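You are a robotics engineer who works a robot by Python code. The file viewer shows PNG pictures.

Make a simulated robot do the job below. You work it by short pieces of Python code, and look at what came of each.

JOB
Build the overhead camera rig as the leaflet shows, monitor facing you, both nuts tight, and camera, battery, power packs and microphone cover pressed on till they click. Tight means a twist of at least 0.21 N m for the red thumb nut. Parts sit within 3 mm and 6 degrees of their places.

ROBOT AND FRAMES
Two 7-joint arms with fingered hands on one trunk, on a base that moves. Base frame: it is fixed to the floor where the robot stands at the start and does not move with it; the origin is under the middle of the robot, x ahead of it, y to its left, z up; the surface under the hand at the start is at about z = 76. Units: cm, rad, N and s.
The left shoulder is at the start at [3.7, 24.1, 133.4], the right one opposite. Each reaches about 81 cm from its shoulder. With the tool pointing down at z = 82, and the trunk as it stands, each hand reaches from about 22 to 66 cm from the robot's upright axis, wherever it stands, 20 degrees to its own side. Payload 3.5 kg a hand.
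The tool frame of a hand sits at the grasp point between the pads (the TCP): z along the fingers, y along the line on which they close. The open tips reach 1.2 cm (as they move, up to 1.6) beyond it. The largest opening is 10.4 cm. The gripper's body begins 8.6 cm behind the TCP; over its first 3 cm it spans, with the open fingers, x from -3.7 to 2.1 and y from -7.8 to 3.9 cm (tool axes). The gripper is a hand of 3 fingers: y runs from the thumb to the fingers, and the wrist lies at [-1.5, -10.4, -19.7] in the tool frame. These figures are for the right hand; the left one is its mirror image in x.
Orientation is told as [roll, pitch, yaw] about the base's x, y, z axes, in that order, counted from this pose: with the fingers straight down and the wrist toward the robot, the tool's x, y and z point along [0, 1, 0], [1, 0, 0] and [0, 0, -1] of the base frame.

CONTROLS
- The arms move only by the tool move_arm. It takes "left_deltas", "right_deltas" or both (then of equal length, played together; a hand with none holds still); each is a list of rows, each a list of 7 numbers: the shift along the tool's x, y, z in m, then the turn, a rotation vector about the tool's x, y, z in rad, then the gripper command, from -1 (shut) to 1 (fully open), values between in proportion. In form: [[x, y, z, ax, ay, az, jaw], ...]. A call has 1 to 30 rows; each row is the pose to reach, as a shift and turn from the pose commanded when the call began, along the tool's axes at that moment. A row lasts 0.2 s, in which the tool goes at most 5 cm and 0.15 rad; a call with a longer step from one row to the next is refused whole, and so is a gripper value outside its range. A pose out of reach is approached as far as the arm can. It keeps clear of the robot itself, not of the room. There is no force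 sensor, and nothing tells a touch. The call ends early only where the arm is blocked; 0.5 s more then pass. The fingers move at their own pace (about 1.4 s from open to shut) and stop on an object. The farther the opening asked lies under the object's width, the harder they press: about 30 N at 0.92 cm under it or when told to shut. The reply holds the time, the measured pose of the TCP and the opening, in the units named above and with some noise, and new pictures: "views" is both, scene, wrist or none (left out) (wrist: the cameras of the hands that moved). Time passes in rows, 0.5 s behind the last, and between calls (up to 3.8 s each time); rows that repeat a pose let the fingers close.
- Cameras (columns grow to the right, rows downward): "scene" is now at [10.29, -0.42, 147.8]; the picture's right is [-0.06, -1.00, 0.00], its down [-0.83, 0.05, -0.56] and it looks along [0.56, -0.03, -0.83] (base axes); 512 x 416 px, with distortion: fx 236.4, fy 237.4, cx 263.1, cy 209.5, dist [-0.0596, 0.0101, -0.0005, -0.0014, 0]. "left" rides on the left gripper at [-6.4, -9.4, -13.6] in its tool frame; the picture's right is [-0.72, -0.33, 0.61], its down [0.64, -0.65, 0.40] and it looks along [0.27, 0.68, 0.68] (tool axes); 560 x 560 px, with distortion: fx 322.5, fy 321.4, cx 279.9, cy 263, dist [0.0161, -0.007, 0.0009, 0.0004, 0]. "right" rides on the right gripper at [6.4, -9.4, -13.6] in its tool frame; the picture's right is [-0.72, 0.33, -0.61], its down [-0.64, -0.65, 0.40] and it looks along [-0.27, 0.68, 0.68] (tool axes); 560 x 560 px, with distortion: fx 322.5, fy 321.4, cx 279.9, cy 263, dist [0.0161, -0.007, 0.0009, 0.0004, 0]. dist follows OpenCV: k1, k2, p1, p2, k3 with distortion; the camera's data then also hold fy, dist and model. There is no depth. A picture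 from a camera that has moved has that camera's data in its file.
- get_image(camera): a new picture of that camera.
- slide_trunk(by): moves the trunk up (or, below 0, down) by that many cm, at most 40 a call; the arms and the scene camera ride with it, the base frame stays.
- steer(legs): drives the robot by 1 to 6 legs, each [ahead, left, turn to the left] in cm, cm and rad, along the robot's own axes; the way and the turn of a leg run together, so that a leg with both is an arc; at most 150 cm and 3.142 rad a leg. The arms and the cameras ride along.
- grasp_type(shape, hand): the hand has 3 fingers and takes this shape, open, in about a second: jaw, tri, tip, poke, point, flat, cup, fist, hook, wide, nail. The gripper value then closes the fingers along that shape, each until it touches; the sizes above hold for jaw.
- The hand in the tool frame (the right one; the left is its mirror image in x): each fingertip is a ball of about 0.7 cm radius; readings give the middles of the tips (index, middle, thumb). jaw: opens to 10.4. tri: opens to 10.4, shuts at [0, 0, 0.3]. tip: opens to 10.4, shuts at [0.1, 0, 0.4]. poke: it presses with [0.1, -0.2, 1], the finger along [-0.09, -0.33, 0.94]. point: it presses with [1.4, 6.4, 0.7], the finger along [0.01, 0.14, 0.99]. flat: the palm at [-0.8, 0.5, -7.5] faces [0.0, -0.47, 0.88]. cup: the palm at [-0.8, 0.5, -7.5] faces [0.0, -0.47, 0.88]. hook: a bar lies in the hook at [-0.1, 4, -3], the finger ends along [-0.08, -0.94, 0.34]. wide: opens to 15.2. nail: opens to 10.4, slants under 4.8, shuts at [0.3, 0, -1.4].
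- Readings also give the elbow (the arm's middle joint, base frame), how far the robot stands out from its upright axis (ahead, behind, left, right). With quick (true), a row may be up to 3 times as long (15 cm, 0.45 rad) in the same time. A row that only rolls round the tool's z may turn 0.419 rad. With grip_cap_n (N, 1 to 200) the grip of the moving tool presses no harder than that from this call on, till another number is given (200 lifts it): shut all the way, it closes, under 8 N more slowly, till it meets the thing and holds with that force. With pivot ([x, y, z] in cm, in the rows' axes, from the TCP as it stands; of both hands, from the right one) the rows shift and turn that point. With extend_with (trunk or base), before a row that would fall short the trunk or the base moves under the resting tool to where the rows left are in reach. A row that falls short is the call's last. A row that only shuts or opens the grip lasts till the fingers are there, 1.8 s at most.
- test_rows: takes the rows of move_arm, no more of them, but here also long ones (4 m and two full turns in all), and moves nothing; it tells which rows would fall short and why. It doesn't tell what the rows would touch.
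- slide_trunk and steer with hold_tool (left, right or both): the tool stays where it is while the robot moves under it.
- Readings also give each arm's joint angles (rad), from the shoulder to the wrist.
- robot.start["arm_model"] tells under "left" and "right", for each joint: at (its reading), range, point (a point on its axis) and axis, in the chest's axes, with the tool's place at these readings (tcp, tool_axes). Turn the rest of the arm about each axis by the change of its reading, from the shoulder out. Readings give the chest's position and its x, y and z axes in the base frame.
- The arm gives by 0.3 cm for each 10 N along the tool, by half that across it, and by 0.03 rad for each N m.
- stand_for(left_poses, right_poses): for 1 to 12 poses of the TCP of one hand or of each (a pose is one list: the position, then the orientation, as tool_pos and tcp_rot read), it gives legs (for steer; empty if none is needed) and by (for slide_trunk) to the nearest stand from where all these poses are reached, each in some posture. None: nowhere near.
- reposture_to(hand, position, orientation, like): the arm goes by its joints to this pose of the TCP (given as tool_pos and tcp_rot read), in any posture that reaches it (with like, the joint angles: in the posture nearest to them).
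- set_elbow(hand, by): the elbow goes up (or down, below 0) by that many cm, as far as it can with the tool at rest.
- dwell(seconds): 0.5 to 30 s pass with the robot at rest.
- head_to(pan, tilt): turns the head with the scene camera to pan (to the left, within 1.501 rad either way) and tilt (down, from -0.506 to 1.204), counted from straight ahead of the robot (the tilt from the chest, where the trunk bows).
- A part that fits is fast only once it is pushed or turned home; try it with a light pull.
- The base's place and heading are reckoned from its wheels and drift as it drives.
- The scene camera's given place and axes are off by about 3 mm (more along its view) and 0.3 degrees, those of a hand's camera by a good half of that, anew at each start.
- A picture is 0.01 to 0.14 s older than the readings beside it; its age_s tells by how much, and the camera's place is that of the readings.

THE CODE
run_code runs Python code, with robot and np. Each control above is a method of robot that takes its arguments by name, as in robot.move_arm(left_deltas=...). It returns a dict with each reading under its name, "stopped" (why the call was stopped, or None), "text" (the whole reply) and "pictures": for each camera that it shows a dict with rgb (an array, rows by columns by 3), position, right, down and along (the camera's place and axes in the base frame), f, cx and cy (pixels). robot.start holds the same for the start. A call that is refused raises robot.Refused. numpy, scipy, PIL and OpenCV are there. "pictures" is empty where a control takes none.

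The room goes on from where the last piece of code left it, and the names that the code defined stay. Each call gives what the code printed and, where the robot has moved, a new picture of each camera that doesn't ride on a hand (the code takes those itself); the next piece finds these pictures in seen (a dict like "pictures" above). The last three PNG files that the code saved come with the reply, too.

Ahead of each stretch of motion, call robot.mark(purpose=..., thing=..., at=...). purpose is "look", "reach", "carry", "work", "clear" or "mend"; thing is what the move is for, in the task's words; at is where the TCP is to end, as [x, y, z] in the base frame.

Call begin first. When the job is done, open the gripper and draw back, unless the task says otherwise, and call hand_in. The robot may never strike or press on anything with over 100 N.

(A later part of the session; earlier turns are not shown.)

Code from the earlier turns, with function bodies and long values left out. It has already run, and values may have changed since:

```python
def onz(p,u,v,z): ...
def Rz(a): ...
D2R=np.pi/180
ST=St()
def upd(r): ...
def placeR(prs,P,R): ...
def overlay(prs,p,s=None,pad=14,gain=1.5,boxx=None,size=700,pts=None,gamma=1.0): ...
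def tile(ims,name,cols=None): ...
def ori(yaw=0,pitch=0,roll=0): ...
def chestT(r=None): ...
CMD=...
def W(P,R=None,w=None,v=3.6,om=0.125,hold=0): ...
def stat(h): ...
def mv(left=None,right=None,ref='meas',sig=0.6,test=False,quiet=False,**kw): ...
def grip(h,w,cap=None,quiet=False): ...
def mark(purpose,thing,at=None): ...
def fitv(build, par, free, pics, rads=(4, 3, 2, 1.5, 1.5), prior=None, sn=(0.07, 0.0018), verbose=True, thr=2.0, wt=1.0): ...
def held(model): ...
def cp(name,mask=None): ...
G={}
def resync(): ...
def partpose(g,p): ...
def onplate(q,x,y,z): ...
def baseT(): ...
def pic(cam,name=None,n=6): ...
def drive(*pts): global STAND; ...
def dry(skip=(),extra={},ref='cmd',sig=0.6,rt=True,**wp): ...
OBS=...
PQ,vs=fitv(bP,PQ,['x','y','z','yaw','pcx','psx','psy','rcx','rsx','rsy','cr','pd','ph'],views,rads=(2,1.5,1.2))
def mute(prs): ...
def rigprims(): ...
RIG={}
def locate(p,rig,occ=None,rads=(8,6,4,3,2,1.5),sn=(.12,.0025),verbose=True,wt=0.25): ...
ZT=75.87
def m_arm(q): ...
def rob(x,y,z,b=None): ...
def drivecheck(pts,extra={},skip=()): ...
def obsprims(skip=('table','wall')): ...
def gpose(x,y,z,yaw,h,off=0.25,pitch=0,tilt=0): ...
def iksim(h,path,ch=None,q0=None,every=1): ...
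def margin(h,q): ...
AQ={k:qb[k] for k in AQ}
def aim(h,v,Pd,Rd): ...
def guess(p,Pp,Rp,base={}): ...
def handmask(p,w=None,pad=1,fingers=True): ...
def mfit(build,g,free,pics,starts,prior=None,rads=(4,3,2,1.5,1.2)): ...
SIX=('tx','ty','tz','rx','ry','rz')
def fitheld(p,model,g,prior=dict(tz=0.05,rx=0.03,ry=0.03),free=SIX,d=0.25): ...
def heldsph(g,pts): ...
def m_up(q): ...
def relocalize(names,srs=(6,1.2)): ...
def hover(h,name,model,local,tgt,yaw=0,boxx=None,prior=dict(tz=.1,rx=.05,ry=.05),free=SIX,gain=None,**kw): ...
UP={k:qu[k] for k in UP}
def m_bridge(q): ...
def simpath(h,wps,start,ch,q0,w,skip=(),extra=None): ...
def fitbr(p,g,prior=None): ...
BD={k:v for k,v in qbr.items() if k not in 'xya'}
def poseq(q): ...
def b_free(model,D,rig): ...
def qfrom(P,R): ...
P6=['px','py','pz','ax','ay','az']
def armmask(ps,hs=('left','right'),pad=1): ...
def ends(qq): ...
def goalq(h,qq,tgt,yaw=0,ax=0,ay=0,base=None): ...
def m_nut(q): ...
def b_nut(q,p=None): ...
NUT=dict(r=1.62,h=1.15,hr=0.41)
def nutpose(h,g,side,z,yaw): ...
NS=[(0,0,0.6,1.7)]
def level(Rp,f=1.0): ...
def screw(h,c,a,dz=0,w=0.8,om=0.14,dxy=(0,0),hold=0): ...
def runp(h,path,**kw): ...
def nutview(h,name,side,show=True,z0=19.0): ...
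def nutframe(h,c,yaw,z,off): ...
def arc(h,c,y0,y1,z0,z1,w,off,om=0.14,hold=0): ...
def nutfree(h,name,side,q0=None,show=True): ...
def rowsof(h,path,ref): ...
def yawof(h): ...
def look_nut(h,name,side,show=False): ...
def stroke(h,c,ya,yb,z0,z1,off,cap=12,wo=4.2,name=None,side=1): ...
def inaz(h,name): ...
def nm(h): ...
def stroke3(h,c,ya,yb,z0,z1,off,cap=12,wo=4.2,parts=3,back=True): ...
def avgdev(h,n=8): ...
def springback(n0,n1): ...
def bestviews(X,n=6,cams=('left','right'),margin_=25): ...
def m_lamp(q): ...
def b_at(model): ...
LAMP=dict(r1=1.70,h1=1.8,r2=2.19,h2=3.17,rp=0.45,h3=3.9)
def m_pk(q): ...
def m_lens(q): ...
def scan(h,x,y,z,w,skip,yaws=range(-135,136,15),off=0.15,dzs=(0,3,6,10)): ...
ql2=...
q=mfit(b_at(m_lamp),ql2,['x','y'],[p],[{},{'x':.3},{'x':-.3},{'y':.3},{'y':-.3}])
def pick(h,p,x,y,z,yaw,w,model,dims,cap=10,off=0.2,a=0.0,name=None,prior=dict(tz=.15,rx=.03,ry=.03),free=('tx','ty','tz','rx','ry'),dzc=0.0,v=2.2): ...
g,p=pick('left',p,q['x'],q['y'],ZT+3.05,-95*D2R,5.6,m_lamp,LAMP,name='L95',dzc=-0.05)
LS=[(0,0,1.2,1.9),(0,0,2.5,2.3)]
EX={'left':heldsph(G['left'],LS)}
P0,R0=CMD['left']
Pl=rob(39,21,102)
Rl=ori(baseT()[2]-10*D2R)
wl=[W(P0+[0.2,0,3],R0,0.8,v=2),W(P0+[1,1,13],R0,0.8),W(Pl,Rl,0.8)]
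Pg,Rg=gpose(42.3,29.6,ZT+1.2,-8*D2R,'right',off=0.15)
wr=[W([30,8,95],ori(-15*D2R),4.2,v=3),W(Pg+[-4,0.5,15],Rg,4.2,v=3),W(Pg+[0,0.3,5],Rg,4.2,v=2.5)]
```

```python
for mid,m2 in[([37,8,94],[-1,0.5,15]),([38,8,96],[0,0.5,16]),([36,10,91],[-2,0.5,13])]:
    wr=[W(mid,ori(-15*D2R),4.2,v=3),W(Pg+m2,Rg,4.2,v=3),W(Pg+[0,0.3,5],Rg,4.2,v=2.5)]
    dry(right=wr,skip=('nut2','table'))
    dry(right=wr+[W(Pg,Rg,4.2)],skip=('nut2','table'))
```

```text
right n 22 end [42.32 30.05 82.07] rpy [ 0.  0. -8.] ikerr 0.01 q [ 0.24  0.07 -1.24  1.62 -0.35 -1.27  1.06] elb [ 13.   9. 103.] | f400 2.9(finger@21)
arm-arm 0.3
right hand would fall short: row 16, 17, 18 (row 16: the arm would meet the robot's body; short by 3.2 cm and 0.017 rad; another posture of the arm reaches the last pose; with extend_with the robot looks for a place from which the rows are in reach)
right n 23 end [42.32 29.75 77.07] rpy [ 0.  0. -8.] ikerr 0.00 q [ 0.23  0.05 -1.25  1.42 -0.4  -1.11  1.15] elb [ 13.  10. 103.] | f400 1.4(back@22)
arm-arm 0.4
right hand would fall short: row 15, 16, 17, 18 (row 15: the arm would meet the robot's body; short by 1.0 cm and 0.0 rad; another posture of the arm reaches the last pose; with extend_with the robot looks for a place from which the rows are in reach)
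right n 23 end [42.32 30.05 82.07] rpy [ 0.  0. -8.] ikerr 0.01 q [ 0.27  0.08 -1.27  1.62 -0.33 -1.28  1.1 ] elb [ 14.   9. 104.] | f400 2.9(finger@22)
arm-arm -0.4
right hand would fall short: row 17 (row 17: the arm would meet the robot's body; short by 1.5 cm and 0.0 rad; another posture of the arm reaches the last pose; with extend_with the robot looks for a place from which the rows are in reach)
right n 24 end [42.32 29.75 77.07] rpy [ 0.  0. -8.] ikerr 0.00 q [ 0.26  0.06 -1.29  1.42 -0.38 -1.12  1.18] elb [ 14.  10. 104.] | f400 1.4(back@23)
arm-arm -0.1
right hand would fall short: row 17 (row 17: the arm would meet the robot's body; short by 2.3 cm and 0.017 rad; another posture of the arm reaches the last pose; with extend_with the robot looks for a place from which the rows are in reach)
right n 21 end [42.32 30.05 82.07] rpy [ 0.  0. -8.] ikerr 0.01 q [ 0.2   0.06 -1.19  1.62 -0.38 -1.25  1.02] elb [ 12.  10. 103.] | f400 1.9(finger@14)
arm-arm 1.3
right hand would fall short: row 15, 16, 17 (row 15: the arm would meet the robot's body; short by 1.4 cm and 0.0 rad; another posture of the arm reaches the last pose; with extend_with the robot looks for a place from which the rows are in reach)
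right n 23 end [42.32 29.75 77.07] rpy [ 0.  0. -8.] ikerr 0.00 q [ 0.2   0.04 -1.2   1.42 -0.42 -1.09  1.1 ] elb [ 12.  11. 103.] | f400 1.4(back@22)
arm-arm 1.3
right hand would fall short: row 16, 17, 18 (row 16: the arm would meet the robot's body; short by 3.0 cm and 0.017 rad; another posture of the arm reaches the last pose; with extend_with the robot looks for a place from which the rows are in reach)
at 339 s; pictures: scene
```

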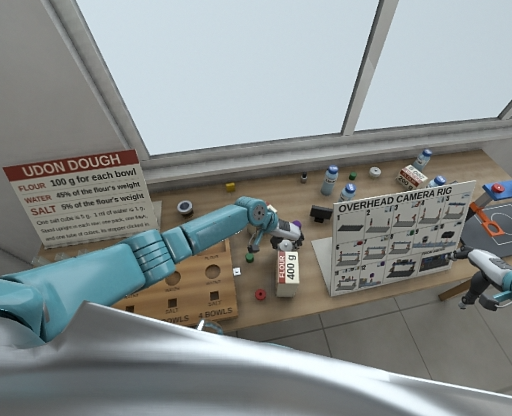

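```python
mark('carry','lamp',Pl)
mv(left=wl,ref='cmd')
for mid,m2 in[([37,8,94],[-1,0.5,15]),([38,8,96],[0,0.5,16])]:
    wr=[W(mid,ori(-15*D2R),4.2,v=3),W(Pg+m2,Rg,4.2,v=3),W(Pg+[0,0.3,5],Rg,4.2,v=2.5)]
    dry(right=wr+[W(Pg,Rg,4.2)],skip=('nut2','table'))
```

```text
left t=343.0 [ 56.42  39.7  101.91] rpy [  0.06  -0.34 -32.63] dev [-0.04 -0.11 -0.09] drot(mrad) [-2. -6.  1.] w 3.73 elb [ 40.  72. 112.] q [ 0.31  0.8  -0.52  2.36  0.48 -1.48  0.7 ]
right n 23 end [42.32 29.75 77.07] rpy [ 0.  0. -8.] ikerr 0.00 q [ 0.23  0.05 -1.25  1.42 -0.4  -1.11  1.15] elb [ 13.  10. 103.] | f400 1.4(back@22)
arm-arm 10.4
right hand would fall short: row 15, 16, 17, 18 (row 15: the arm would meet the robot's body; short by 1.0 cm and 0.0 rad; another posture of the arm reaches the last pose; with extend_with the robot looks for a place from which the rows are in reach)
right n 24 end [42.32 29.75 77.07] rpy [ 0.  0. -8.] ikerr 0.00 q [ 0.26  0.06 -1.29  1.42 -0.38 -1.12  1.18] elb [ 14.  10. 103.] | f400 1.4(back@23)
arm-arm 9.5
right hand would fall short: row 17 (row 17: the arm would meet the robot's body; short by 2.3 cm and 0.017 rad; another posture of the arm reaches the last pose; with extend_with the robot looks for a place from which the rows are in reach)
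at 344 s; pictures: scene
```

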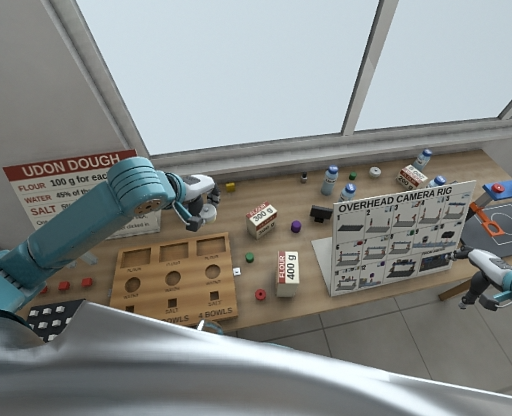

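```python
wr=[W(rob(34,-21,94.5),ori(baseT()[2]-8*D2R),4.2)]
dry(right=wr)
mark('reach','red thumb nut',Pg)
mv(right=wr,ref='cmd')
print(drivecheck([(5,45,0)],EX))
```

```text
right n 8 end [35.67  2.97 94.5 ] rpy [  0.    0.  -30.7] ikerr 0.01 q [ 0.13  0.77 -0.74  2.37  0.03 -1.53  1.12] elb [  3.  -8. 110.] | 
arm-arm 25.8
every row is in reach
right t=348.5 [35.79  2.93 94.5 ] rpy [  0.11  -0.06 -30.85] dev [ 0.12 -0.05  0.  ] drot(mrad) [ 1. -2. -3.] w 4.14 elb [  3.  -8. 110.] q [ 0.12  0.76 -0.73  2.37  0.03 -1.53  1.11]
drive: max u 12.1 right/leaflet 5.4(finger), right/f400 6.1(finger)
5.3964453458364074
at 349 s; pictures: scene
```

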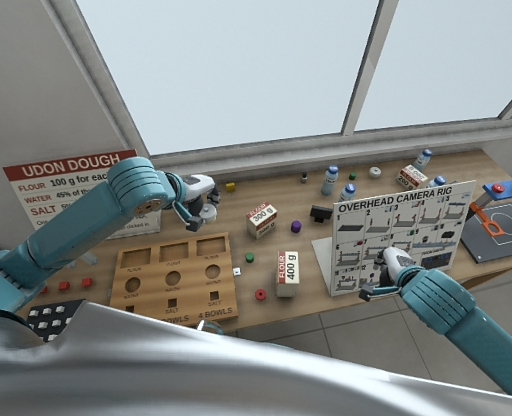

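```python
drive((5,47,0))
pic('scene','S96'); pic('left','L96'); pic('right','R96')
relocalize(['S96','L96','R96']); resync()
p=handmask(cp('R96'))
qn3=mfit(b_nut,dict(NUT,x=42.4,y=29.7,a=0),['x','y','a'],[p,cp('S96')],[{'a':a} for a in np.arange(0,.62,.12)])
Pg,Rg=gpose(qn3['x'],qn3['y'],ZT+1.2,-8*D2R,'right',off=0.15)
wr=[W(Pg+[-1,0.3,14],Rg,4.2,v=3),W(Pg+[0,0.3,5],Rg,4.2,v=2.5)]
dry(right=wr+[W(Pg,Rg,4.2)],skip=('nut2','table'))
tile([overlay(b_nut(qn3),p,size=600,gain=1.1),overlay(obsprims(),p,boxx=(0,0,560,560),size=900,gain=1.1)],'a.png')
```

```text
t 350.5 baseT [ 4.66 46.66] 0.0055 chest [  6.65  46.74 132.99] out [45.5, 24.0, 52.0, 50.9]
  left T [ 43.66  68.08 101.88] rpyT(deg) [ 0.06  0.17 -9.88] w 3.79 elb [ 16.56  91.3  112.13] q [0.323, 0.798, -0.52, 2.351, 0.485, -1.496, 0.7]
  right T [38.96 26.08 94.6 ] rpyT(deg) [-0.   -0.11 -8.11] w 4.14 elb [ 12.98   3.12 109.77] q [0.119, 0.763, -0.724, 2.37, 0.026, -1.525, 1.112]
reloc [-0.04 -0.1   0.  ] n [61 14 21] of 109 med 0.06
reloc [-0.01  0.01 -0.  ] n [71 16 21] of 110 med 0.06
base [ 4.61 46.56  0.01]
score 0.74 {'x': 42.377, 'y': 29.732, 'a': 0.377}
right n 9 end [42.4  29.88 77.07] rpy [ 0.  0. -8.] ikerr 0.00 q [ 0.15  0.48 -0.89  1.66 -0.23 -1.05  1.22] elb [ 13.  11. 105.] | f400 1.5(back@8)
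arm-arm 23.3
every row is in reach
at 350 s; pictures: scene, a.png
```

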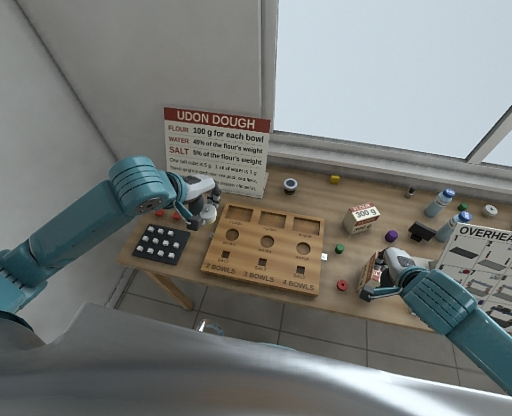

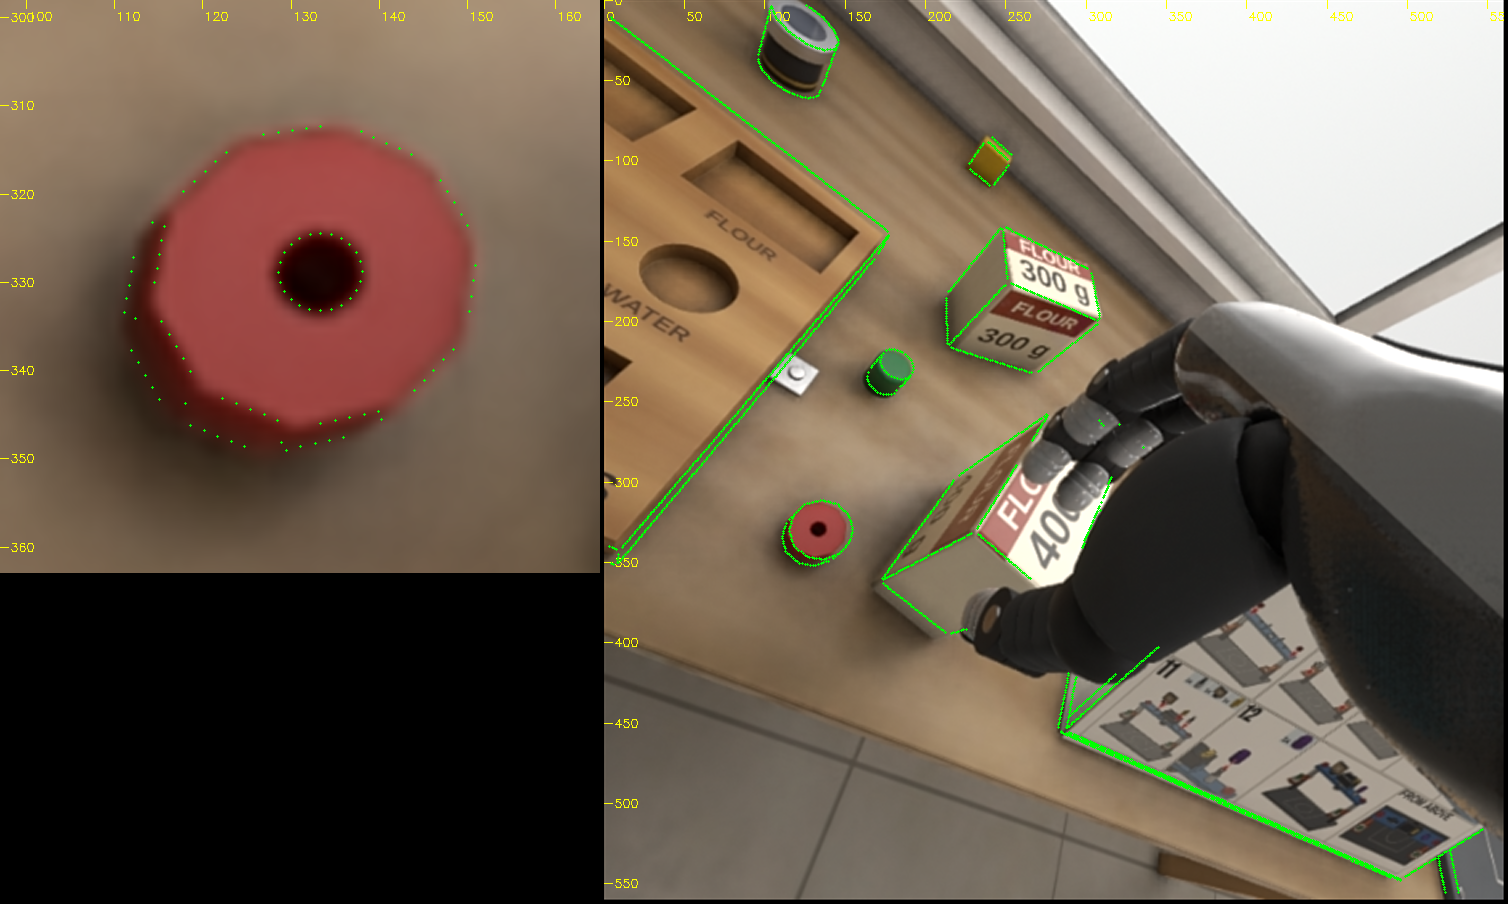

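```python
mv(right=wr,ref='cmd')
p=handmask(pic('right','R97'))
q=mfit(b_nut,qn3,['x','y','a'],[p],[{},{'x':.3},{'x':-.3},{'y':.3},{'y':-.3}])
tile([overlay(b_nut(q),p,size=600,gain=1.1),overlay(obsprims(),p,boxx=(0,0,560,560),size=900,gain=1.1)],'a.png')
assert np.hypot(q['x']-qn3['x'],q['y']-qn3['y'])<0.5
g,p=pick('right',p,q['x'],q['y'],ZT+1.2,-8*D2R,4.2,m_nut,NUT,name='R98',off=0.17,a=q['a'],free=SIX,v=1.7)
```

```text
right t=352.5 [42.36 30.24 81.95] rpy [ 0.11 -0.11 -8.1 ] dev [-0.03  0.06 -0.12] drot(mrad) [ 2. -2. -2.] w 4.14 elb [ 14.   9. 106.] q [ 0.16  0.52 -0.87  1.85 -0.17 -1.2   1.17]
score 0.72 {'x': 42.552, 'y': 29.369, 'a': 0.365}
to [42.61 29.5  77.07]
right t=353.8 [42.69 29.66 77.17] rpy [ 0.11  0.   -8.1 ] dev [0.07 0.16 0.1 ] drot(mrad) [ 3. -3. -3.] w 4.19 elb [ 13.  10. 105.] q [ 0.14  0.48 -0.87  1.66 -0.22 -1.04  1.2 ]
right t=354.6 [42.66 29.76 77.3 ] rpy [ 0.4   0.23 -7.87] dev [0.04 0.26 0.23] drot(mrad) [9. 0. 1.] w 1.6 elb [ 13.  10. 105.] q [ 0.15  0.48 -0.87  1.66 -0.22 -1.05  1.2 ]
tips [[0.57, 1.67, 0.53], [-1.14, 1.5, 0.55], [-0.1, -2.52, 0.47]]
guess tz 1.41
score 0.64 {'tx': -0.313, 'ty': -0.169, 'tz': 1.276, 'rx': -0.006, 'ry': 0.012, 'rz': -0.502}
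at 355 s; pictures: scene, a.png, right.png
```

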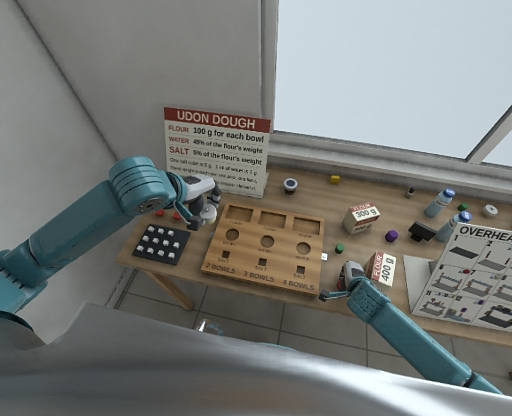

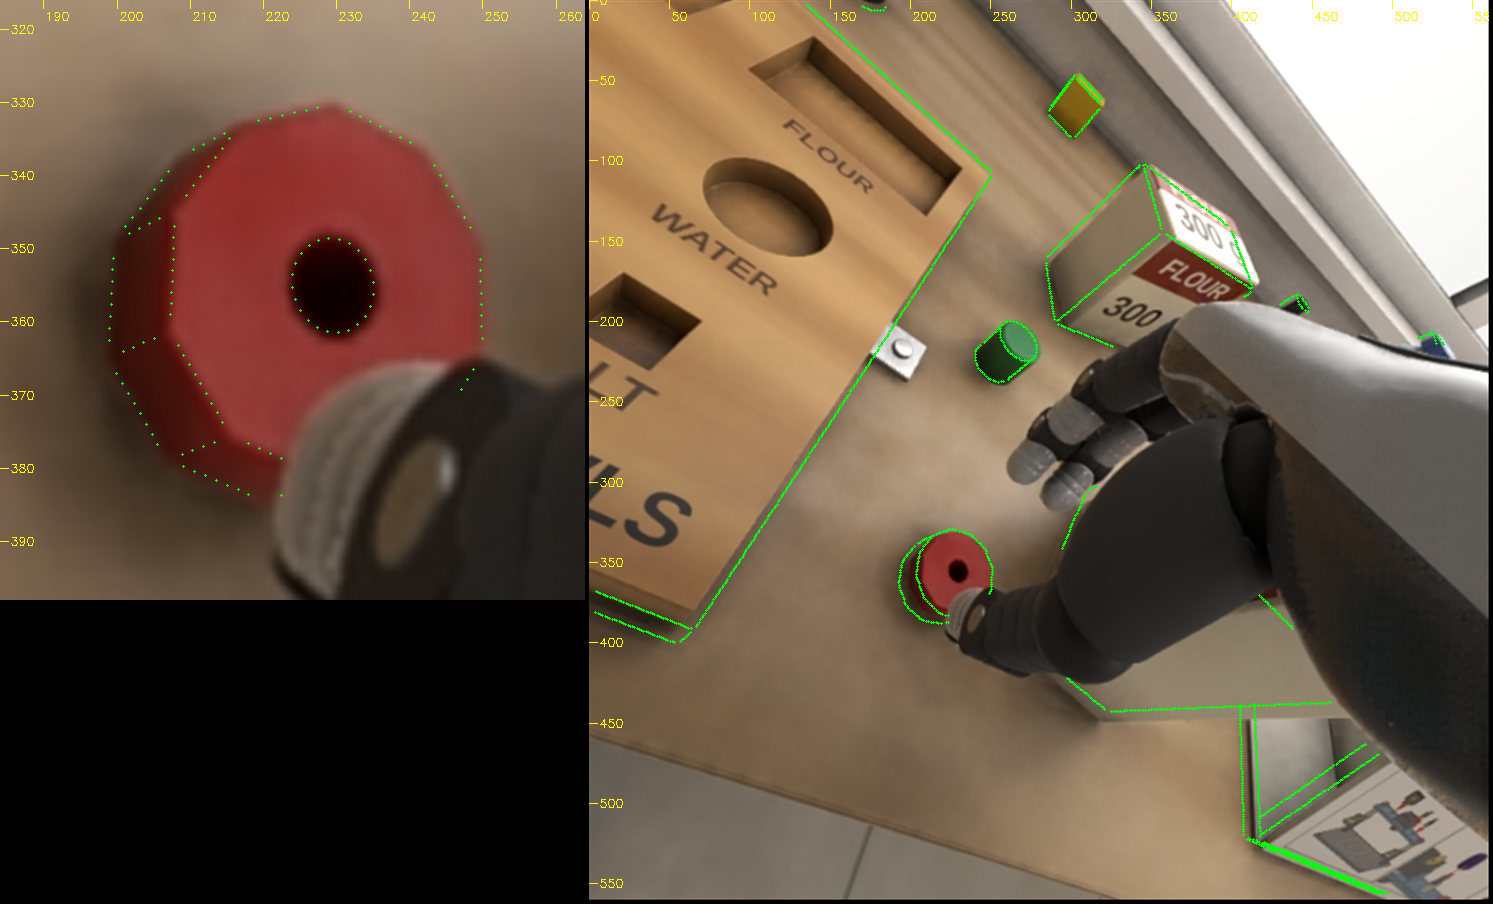

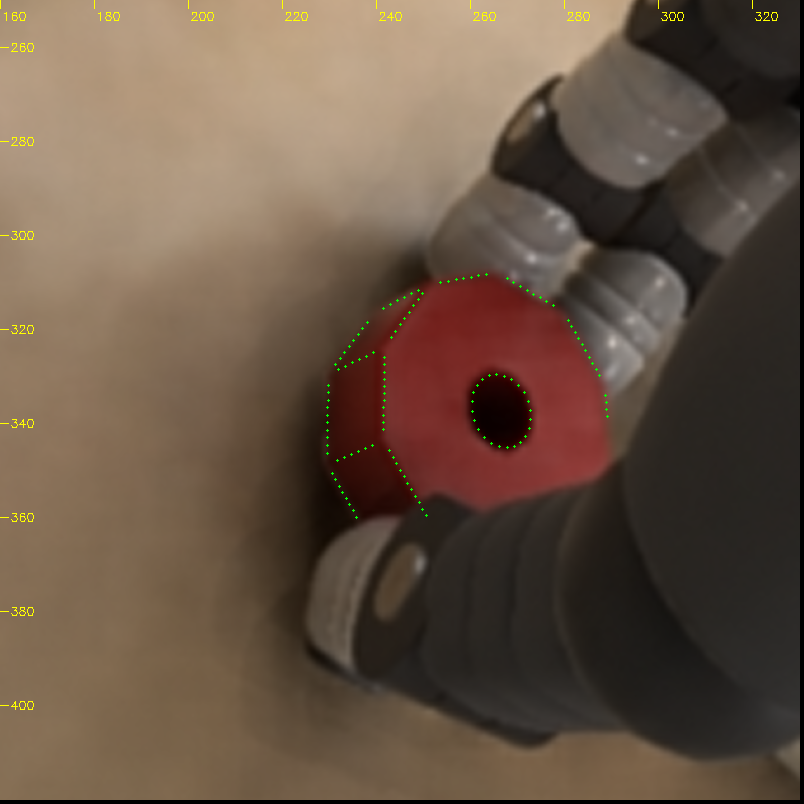

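```python
OBS.pop('nut2',None)
EX={'left':heldsph(G['left'],LS),'right':heldsph(G['right'],NS)}
P0,R0=CMD['right']; Pr=rob(37,-29,101); Rr=ori(baseT()[2]+20*D2R)
wr=[W(P0+[0,0.2,2],R0,0.8,v=1.5),W(P0+[-0.5,0.5,14],R0,0.8,v=3),W(Pr,Rr,0.8)]
dry(right=wr,extra=EX,skip=('table',))
mark('carry','red thumb nut',onplate(PQ,0,-18.5,19.6))
mv(right=wr,ref='cmd')
p=pic('right','R99'); print(ST.r['right_fingertips']); g=G['right']=fitheld(p,m_nut,G['right'],prior=dict(tz=.3,rx=.05,ry=.05))
tile([overlay(held(m_nut)(g,p),p,boxx=(200,280,320,400),size=700,gain=1.1)],'right.png')
upd(robot.slide_trunk(by=10)); resync(); stat('left'); stat('right')
for pts in([(11.5,-60,15*D2R)],): print(drivecheck(pts,EX))
```

```text
right n 12 end [ 41.75  17.79 101.  ] rpy [ 0.   0.  20.3] ikerr 0.01 q [ 0.17  1.33 -0.5   2.32  0.77 -0.92  0.65] elb [ 12.  -6. 125.] | f400 1.2(back@0)
arm-arm 23.8
every row is in reach
right t=357.5 [ 41.71  17.78 100.86] rpy [-0.23 -0.29 20.32] dev [-0.05 -0.01 -0.14] drot(mrad) [-2. -6. -0.] w 2.16 elb [ 13.  -7. 125.] q [ 0.18  1.34 -0.52  2.32  0.75 -0.91  0.66]
[[0.57, 1.69, 0.36], [-1.08, 1.61, 0.41], [-0.06, -2.33, 0.37]]
score 0.79 {'tx': -0.348, 'ty': -0.034, 'tz': 1.15, 'rx': 0.01, 'ry': 0.005, 'rz': -0.499}
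left t=359.3 [ 43.78  68.04 111.9 ] rpy [ 0.06  0.17 -9.87] dev [0. 0. 0.] drot(mrad) [0. 0. 0.] w 3.6 elb [ 15.  89. 121.] q [ 0.28  0.72 -0.47  2.31  0.47 -1.52  0.62]
right t=359.3 [ 41.79  17.71 110.8 ] rpy [ 0.   -0.23 20.21] dev [0. 0. 0.] drot(mrad) [0. 0. 0.] w 2.16 elb [ 12.  -6. 134.] q [ 0.17  1.28 -0.5   2.28  0.78 -0.95  0.6 ]
drive: max u 11.5 
9.379477939430746
at 359 s; pictures: scene, right.png
```

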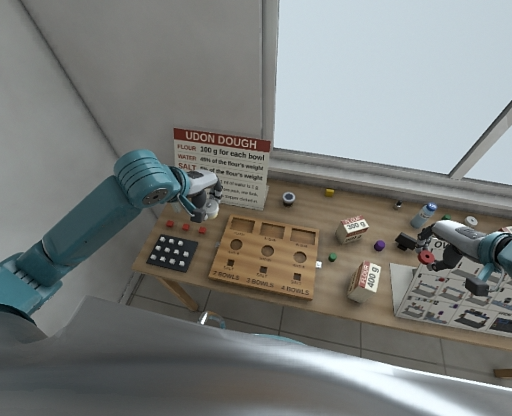

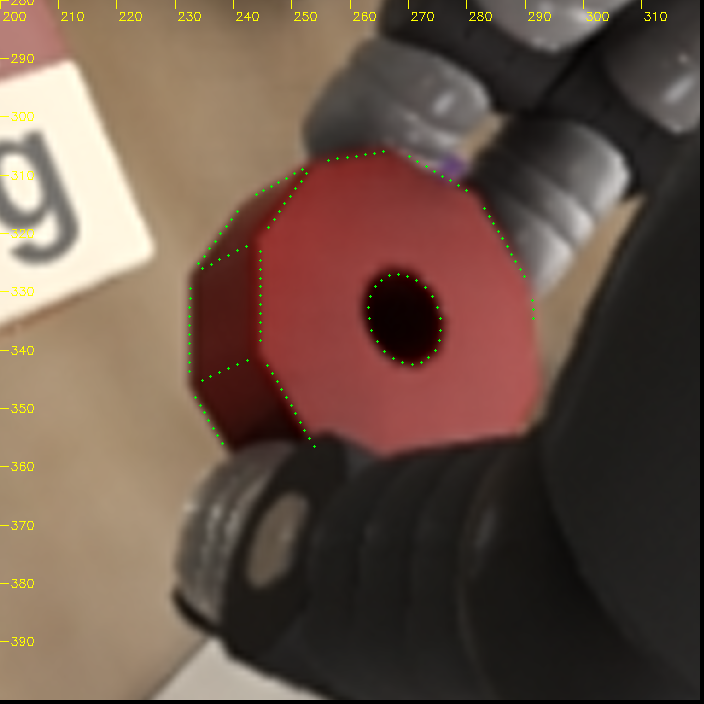

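```python
drive((11.0,-60,15*D2R))
upd(robot.head_to(pan=-0.35,tilt=0.95))
pic('scene','S100'); pic('left','L100'); pic('right','R100')
relocalize(['S100','L100','R100']); resync()
print(baseT()); stat('left'); stat('right')
tile([overlay(obsprims(),cp(n),boxx=(0,0,560,560) if n[0]!='S' else (100,60,420,380),size=640,gain=1.1) for n in['S100','L100','R100']],'a.png')
ch=chestT(); S=onplate(PQ,0,-18.5,19.5); qr=np.array(ST.r['right_joint angles'])
for y1 in(150,170,190):
    q2,_,_=simpath('right',[(S+[0,0,6],ori(100*D2R)),(S+[0,0,2],ori(y1*D2R))],CMD['right'],ch,qr,3,skip=('upR','rbridge'))
    for y2 in(-50,-70,-90):
        path=arc('right',S[:2],y1*D2R,y2*D2R,S[2],S[2],3,(-0.3,0)); out=iksim('right',path,ch,q2); qs=np.array([o[0] for o in out])
        print('    ',y1,y2,qs[-1],'err %.2f'%max(o[1] for o in out),'marg %.2f j%d'%min(margin('right',q) for q in qs),'dq %.2f'%np.abs(np.diff(qs,axis=0)).max())
```

```text
t 365.1 baseT [ 11.49 -61.04] 0.2667 chest [ 11.96 -60.93 142.99] out [45.4, 24.0, 50.4, 60.0]
  left T [ 43.59 -30.54 111.82] rpyT(deg) [0.17 0.11 4.68] w 3.58 elb [ 11.37 -16.46 120.68] q [0.278, 0.724, -0.466, 2.307, 0.475, -1.52, 0.62]
  right T [ 54.43 -79.62 110.91] rpyT(deg) [-0.11 -0.23 34.59] w 2.08 elb [  31.26 -109.94  133.4 ] q [0.166, 1.281, -0.499, 2.285, 0.778, -0.949, 0.6]
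reloc [0.27 0.6  0.01] n [40 49  0] of 93 med 0.06
reloc [-0.02 -0.01  0.  ] n [43 51  0] of 95 med 0.05
base [ 11.75 -60.47   0.27]
[ 11.75 -60.47   0.27]
left t=366.5 [ 43.64 -29.72 111.81] rpy [0.17 0.11 5.04] dev [0. 0. 0.] drot(mrad) [0. 0. 0.] w 3.58 elb [ 11. -16. 121.] q [ 0.28  0.72 -0.47  2.31  0.48 -1.52  0.62]
right t=366.5 [ 54.8  -78.72 110.92] rpy [-0.11 -0.23 34.95] dev [0. 0. 0.] drot(mrad) [0. 0. 0.] w 2.08 elb [  32. -109.  133.] q [ 0.17  1.28 -0.5   2.28  0.78 -0.95  0.6 ]
  q [ 0.62  0.86 -0.88  1.34  1.61 -1.63 -2.07] err 0.00 marg 0.27 j4 maxdq 0.21 postR 6.6(finger), armR 9.4(finger), plate 20.3(finger), table 21.6(finger)
     150 -50 [-0.12  0.23 -0.19  1.96 -0.43 -1.64  1.31] err 0.01 marg 0.37 j6 dq 0.33
     150 -70 [-0.02  0.1  -0.14  1.85 -0.57 -1.8   1.49] err 0.01 marg 0.21 j6 dq 0.32
     150 -90 [ 0.09 -0.01 -0.05  1.71 -0.66 -1.94  1.69] err 0.01 marg 0.07 j6 dq 0.33
  q [ 0.71  0.79 -0.98  1.31  1.51 -1.77 -2.31] err 0.00 marg 0.23 j6 maxdq 0.21 postR 6.6(finger), armR 9.4(finger), plate 20.3(finger), table 21.6(finger)
     170 -50 [-0.12  0.22 -0.18  1.96 -0.44 -1.63  1.3 ] err 0.01 marg 0.31 j6 dq 0.33
     170 -70 [-0.02  0.09 -0.13  1.85 -0.58 -1.8   1.49] err 0.01 marg 0.21 j6 dq 0.33
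     170 -90 [ 0.09 -0.01 -0.04  1.71 -0.67 -1.93  1.68] err 0.01 marg 0.08 j6 dq 0.33
  q [ 0.77  0.75 -1.08  1.33  1.4  -1.87 -2.54] err 0.00 marg 0.14 j6 maxdq 0.21 postR 6.6(finger), armR 9.4(finger), plate 20.3(finger), table 21.6(finger)
     190 -50 [-0.12  0.21 -0.17  1.96 -0.45 -1.63  1.29] err 0.01 marg 0.21 j6 dq 0.33
     190 -70 [-0.02  0.08 -0.12  1.85 -0.59 -1.79  1.48] err 0.01 marg 0.21 j6 dq 0.32
     190 -90 [ 0.09 -0.02 -0.04  1.71 -0.68 -1.93  1.68] err 0.01 marg 0.08 j6 dq 0.33
at 367 s; pictures: scene, a.png
```

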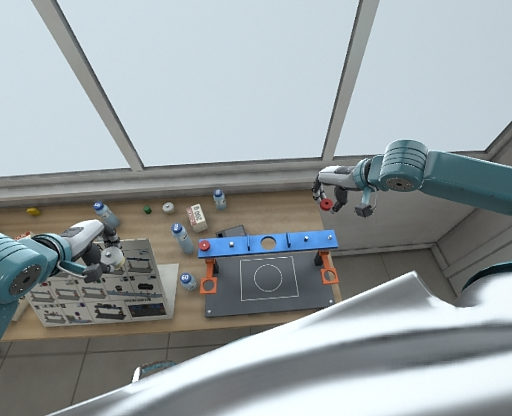

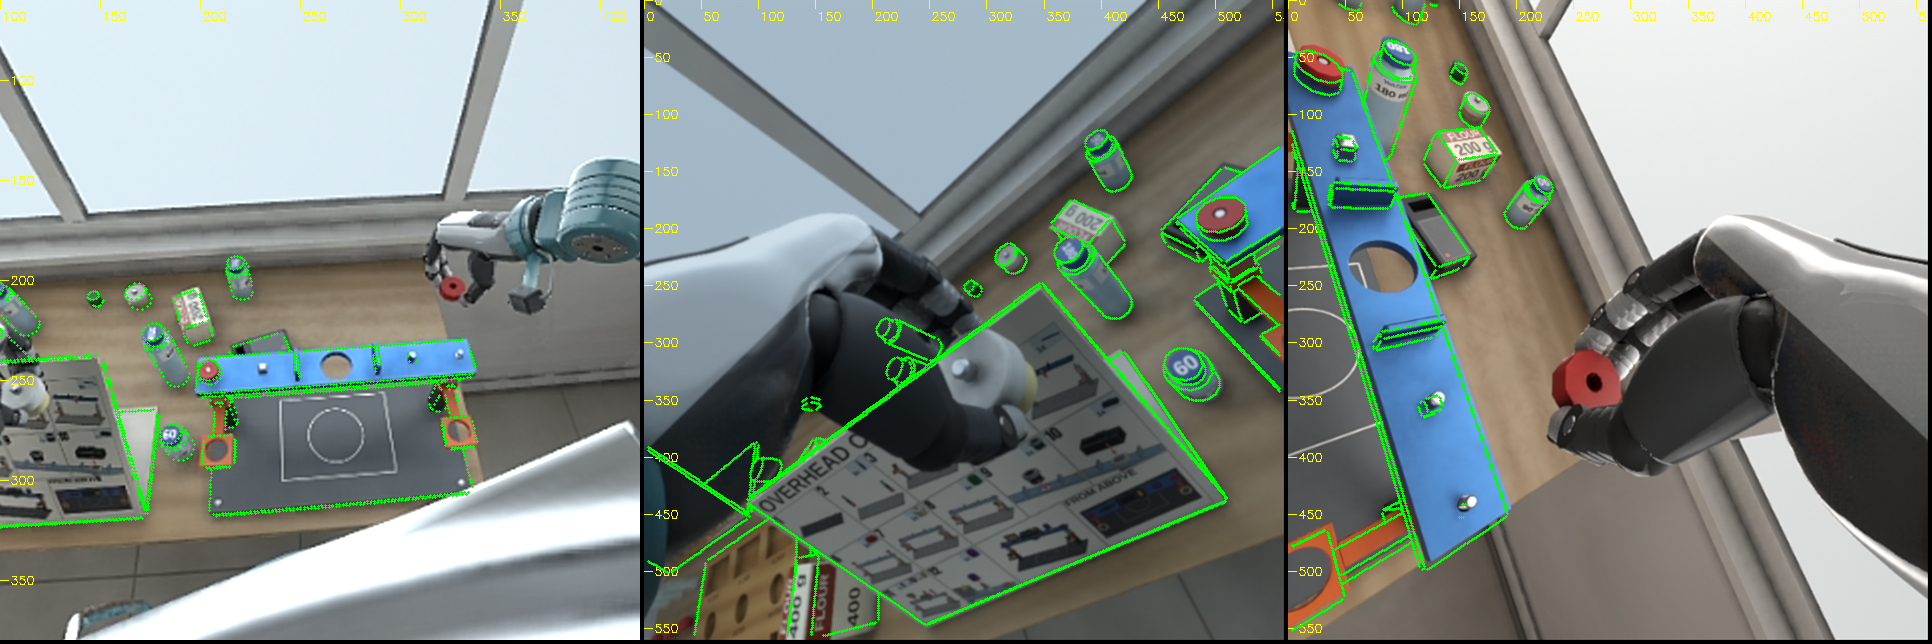

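```python
print(onz(cp('S100'),440,245,0),onz(cp('S100'),505,275,0))
g=G['right']
Ph,Rh=nutpose('right',g,-1,20.5,182*D2R)
wr=[W(Ph+[0.5,1,6],ori(105*D2R),0.8),W(Ph+[0,0,1.2],Rh,0.8),W(Ph,Rh,0.8,v=1)]
dry(right=wr,extra=EX)
```

```text
[  89.09 -202.12    0.  ] [  61.17 -239.57    0.  ]
right n 24 end [ 52.96 -83.39  98.81] rpy [  -0.2   -0.3 -178. ] ikerr 0.01 q [ 0.74  0.77 -1.03  1.31  1.44 -1.85 -2.46] elb [ 42. -97. 126.] | upR -0.0(held@23), rbridge 1.2(held@23)
arm-arm 36.1
every row is in reach
at 367 s; pictures: scene
```

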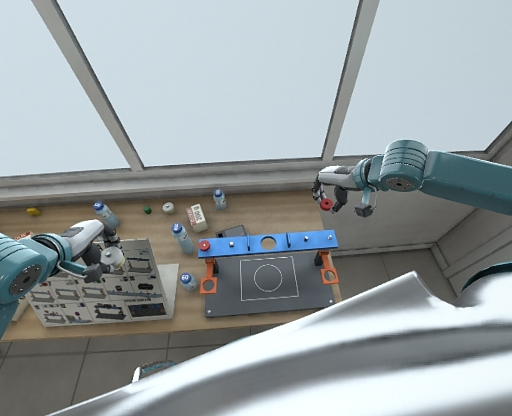

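```python
mv(right=wr,ref='cmd')
LOCB=RIG['bridge']+RIG['upL']+RIG['upR']+RIG['armL']+RIG['armR']+RIG['nutL']
g,v=hover('right','R101',m_nut,LOCB,(0,-18.5,20.5),prior=dict(tz=.2,rx=.05,ry=.05),boxx=(180,270,320,410),sn=(.25,.004))
print(ST.r['right_fingertips']); pic('scene','S101')
```

```text
right t=372.3 [ 52.84 -83.33  98.8 ] rpy [  -0.06   -0.52 -178.26] dev [-0.13  0.06 -0.01] drot(mrad) [-2.  4. -4.] w 1.95 elb [ 42. -97. 127.] q [ 0.77  0.78 -1.09  1.32  1.48 -1.82 -2.45]
score 0.70 {'tx': -0.328, 'ty': 0.018, 'tz': 1.333, 'rx': -0.028, 'ry': -0.015, 'rz': -0.504}
fit:  | rms 0.10 n 1087
    R101 [-0.28 -0.33  0.  ] [-4.6  0.2 -0.9]
right part rel. target [-0.22 -0.15 -0.24] deg [  -2.05    2.1  -149.29]
[[0.72, 1.63, 0.42], [-1.06, 1.62, 0.41], [-0.05, -2.28, 0.46]]
at 372 s; pictures: scene, right.png
```

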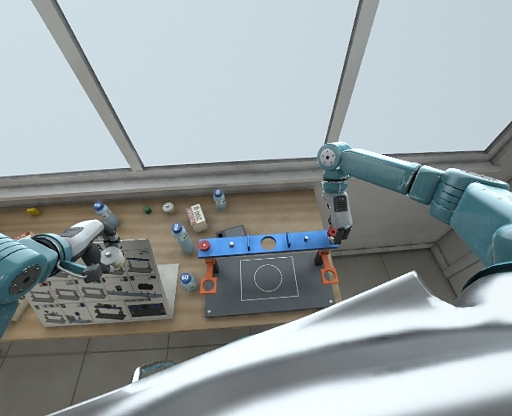

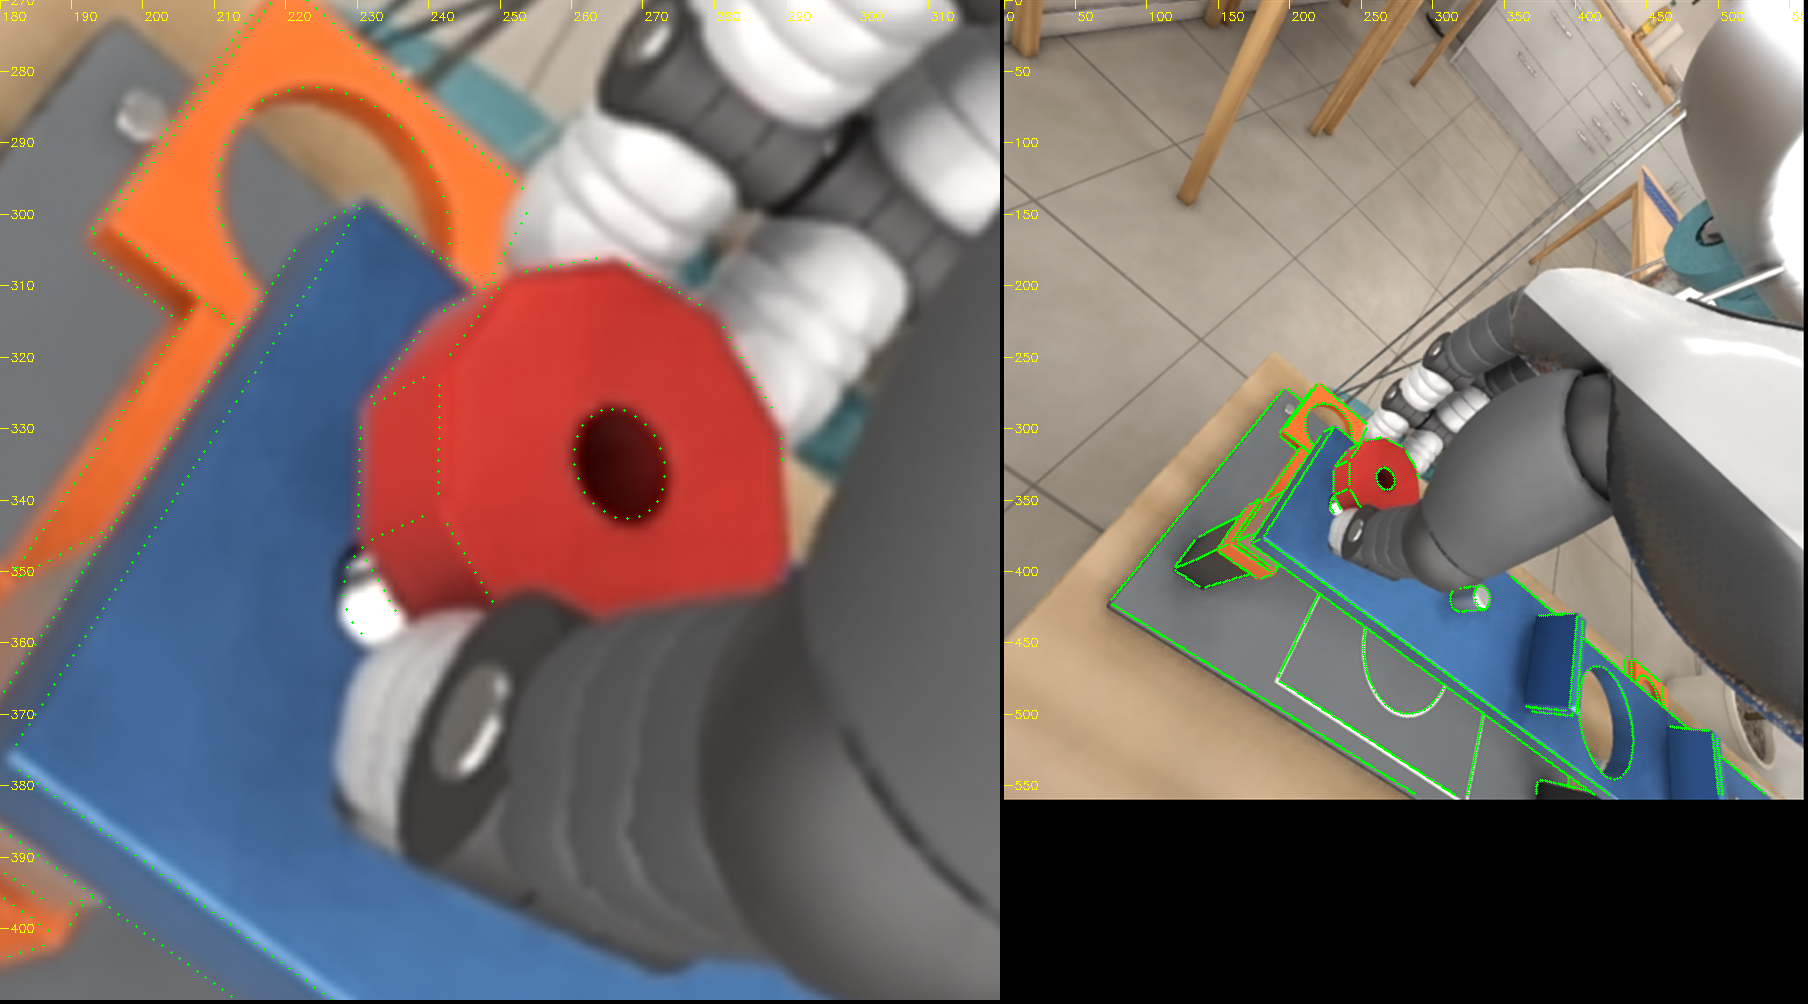

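```python
q0=qfrom(*partpose(g,v)); bN=b_free(m_nut,NUT,rigprims())
vsn=armmask(cp('S101'),hs=('left',))
vsn=locate(vsn,rigprims(),sn=(.25,.004))
bl=lambda q,p=None: mute(LOCB)+placeR(m_nut(NUT),*poseq(q))
vr=handmask(dict(v),fingers=False)
qq,vs=fitv(bl,q0,P6,[vr,vsn],rads=(3,2,1.5,1.2),sn=(.02,.0005),prior=dict(ax=.03,ay=.03))
vr2=dict(vs[0]); vr2['mask']=None
tile([overlay(bN(qq),vr2,boxx=(205,295,305,395),size=900,gain=1.0),overlay(bN(qq),vs[1],boxx=(310,210,355,255),size=900,gain=1.1)],'a.png')
```

```text
fit:  | rms 0.08 n 949
    S101 [0.04 0.09 0.1 ] [-0.7  1.3 -0.2]
fit: px=0.016(0.047), py=-18.754(0.030), pz=20.540(0.057), ax=0.020(0.012), ay=0.007(0.011), az=-2.592(0.022) | rms 0.21 n 150
    R101 [-0. -0. -0.] [ 0. -0.  0.]
    S101 [-0.  0.  0.] [-0.1 -0.1  0. ]
at 372 s; pictures: a.png
```

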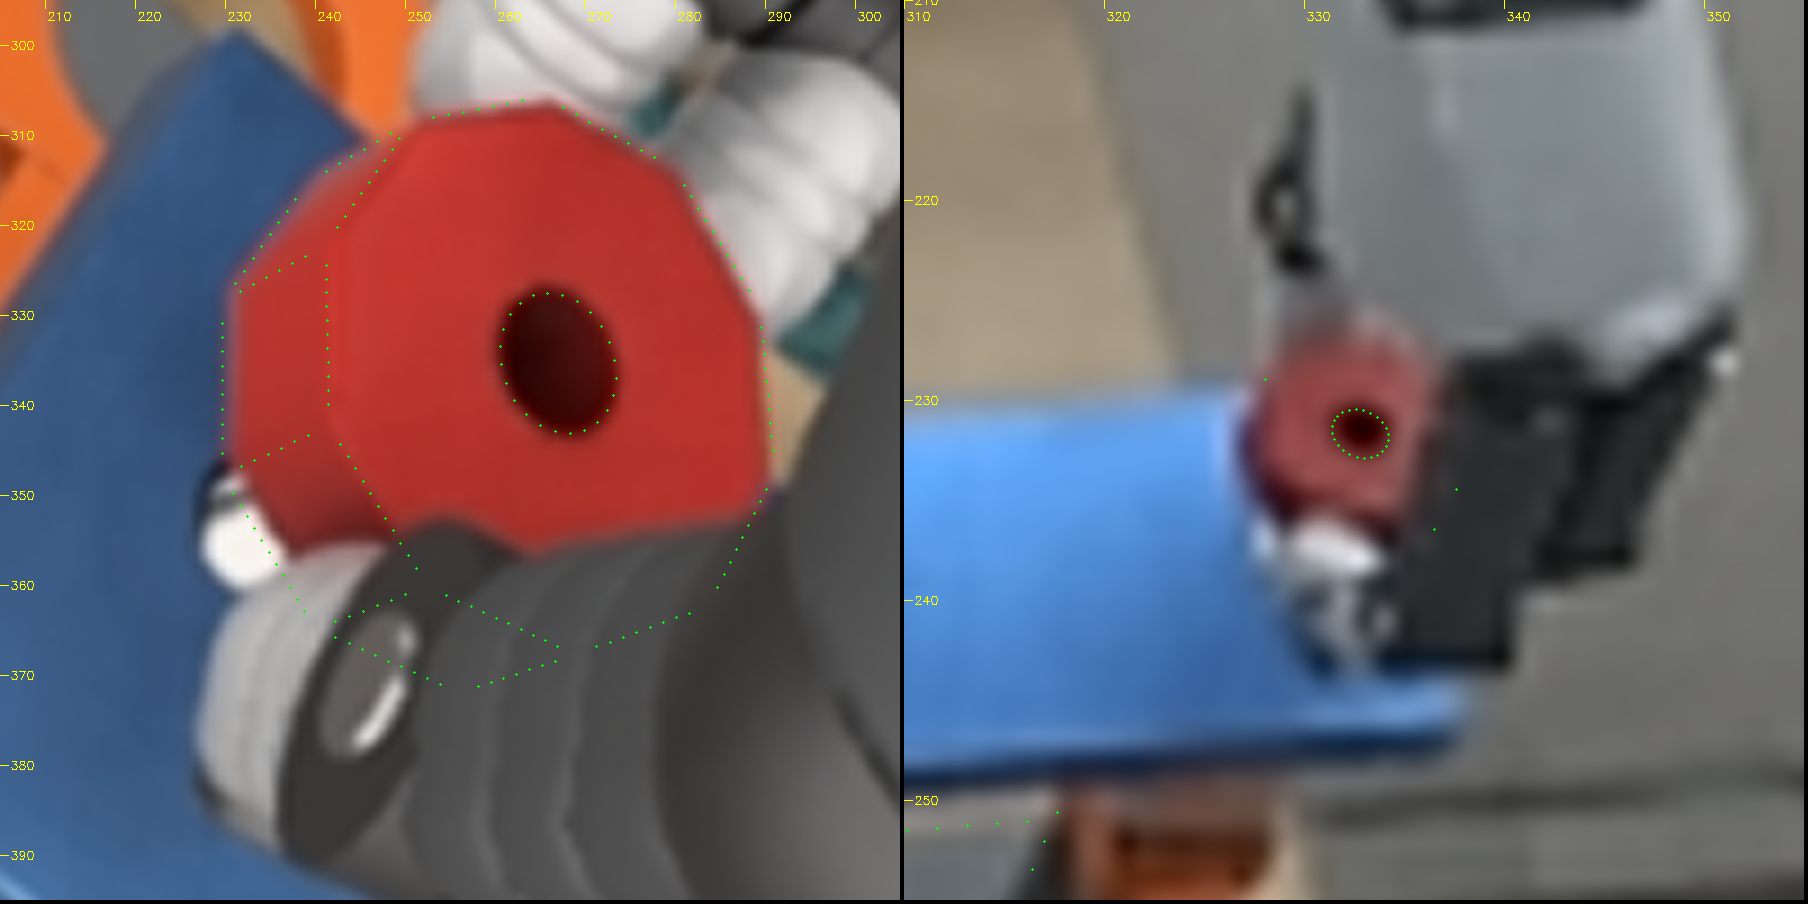

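```python
print([ (k,[p.use for p in v]) for k,v in RIG.items()])
print(vars(RIG['armL'][0]).keys()); print([p.use for p in m_arm(AQ)],[p.use for p in m_up(UP)],[p.use for p in m_bridge(BD)],[p.use for p in m_nut(NUT)])
for k,m in dict(armL=m_arm(AQ),armR=m_arm(AQ),upL=m_up(UP),upR=m_up(UP),bridge=m_bridge(BD),nutL=m_nut(NUT)).items():
    assert len(m)==len(RIG[k]),k
    for a,b in zip(RIG[k],m): a.use=b.use
import copy
_mute=mute
def mute(prs): return _mute([copy.copy(p) for p in prs])
print([ (k,[p.use for p in v]) for k,v in RIG.items()])
tile([overlay(bN(qq),vr2,boxx=(205,295,305,395),size=900,gain=1.0),overlay(bN(qq),vs[1],boxx=(310,210,355,255),size=900,gain=1.1)],'a.png')
```

```text
[('postL', ['btv', 'btv', 't']), ('postR', ['btv', 'btv', 't']), ('armL', ['', '', '', '', '']), ('armR', ['', '', '', '', '']), ('upR', ['', '', '']), ('upL', ['', '', '']), ('bridge', ['', '', '', '', '', '', '', '']), ('nutL', ['', ''])]
dict_keys(['n', 'V', 'smooth', 'use', 'occ', 'hole'])
['btv', 'btv', 'btv', 'btv', 't'] ['btv', 'bv', 't'] ['btv', 'btv', 'btv', 'btv', 'tv', 'tv', 'btv', 'btv'] ['btv', 'btv']
[('postL', ['btv', 'btv', 't']), ('postR', ['btv', 'btv', 't']), ('armL', ['btv', 'btv', 'btv', 'btv', 't']), ('armR', ['btv', 'btv', 'btv', 'btv', 't']), ('upR', ['btv', 'bv', 't']), ('upL', ['btv', 'bv', 't']), ('bridge', ['btv', 'btv', 'btv', 'btv', 'tv', 'tv', 'btv', 'btv']), ('nutL', ['btv', 'btv'])]
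at 372 s; pictures: a.png
```

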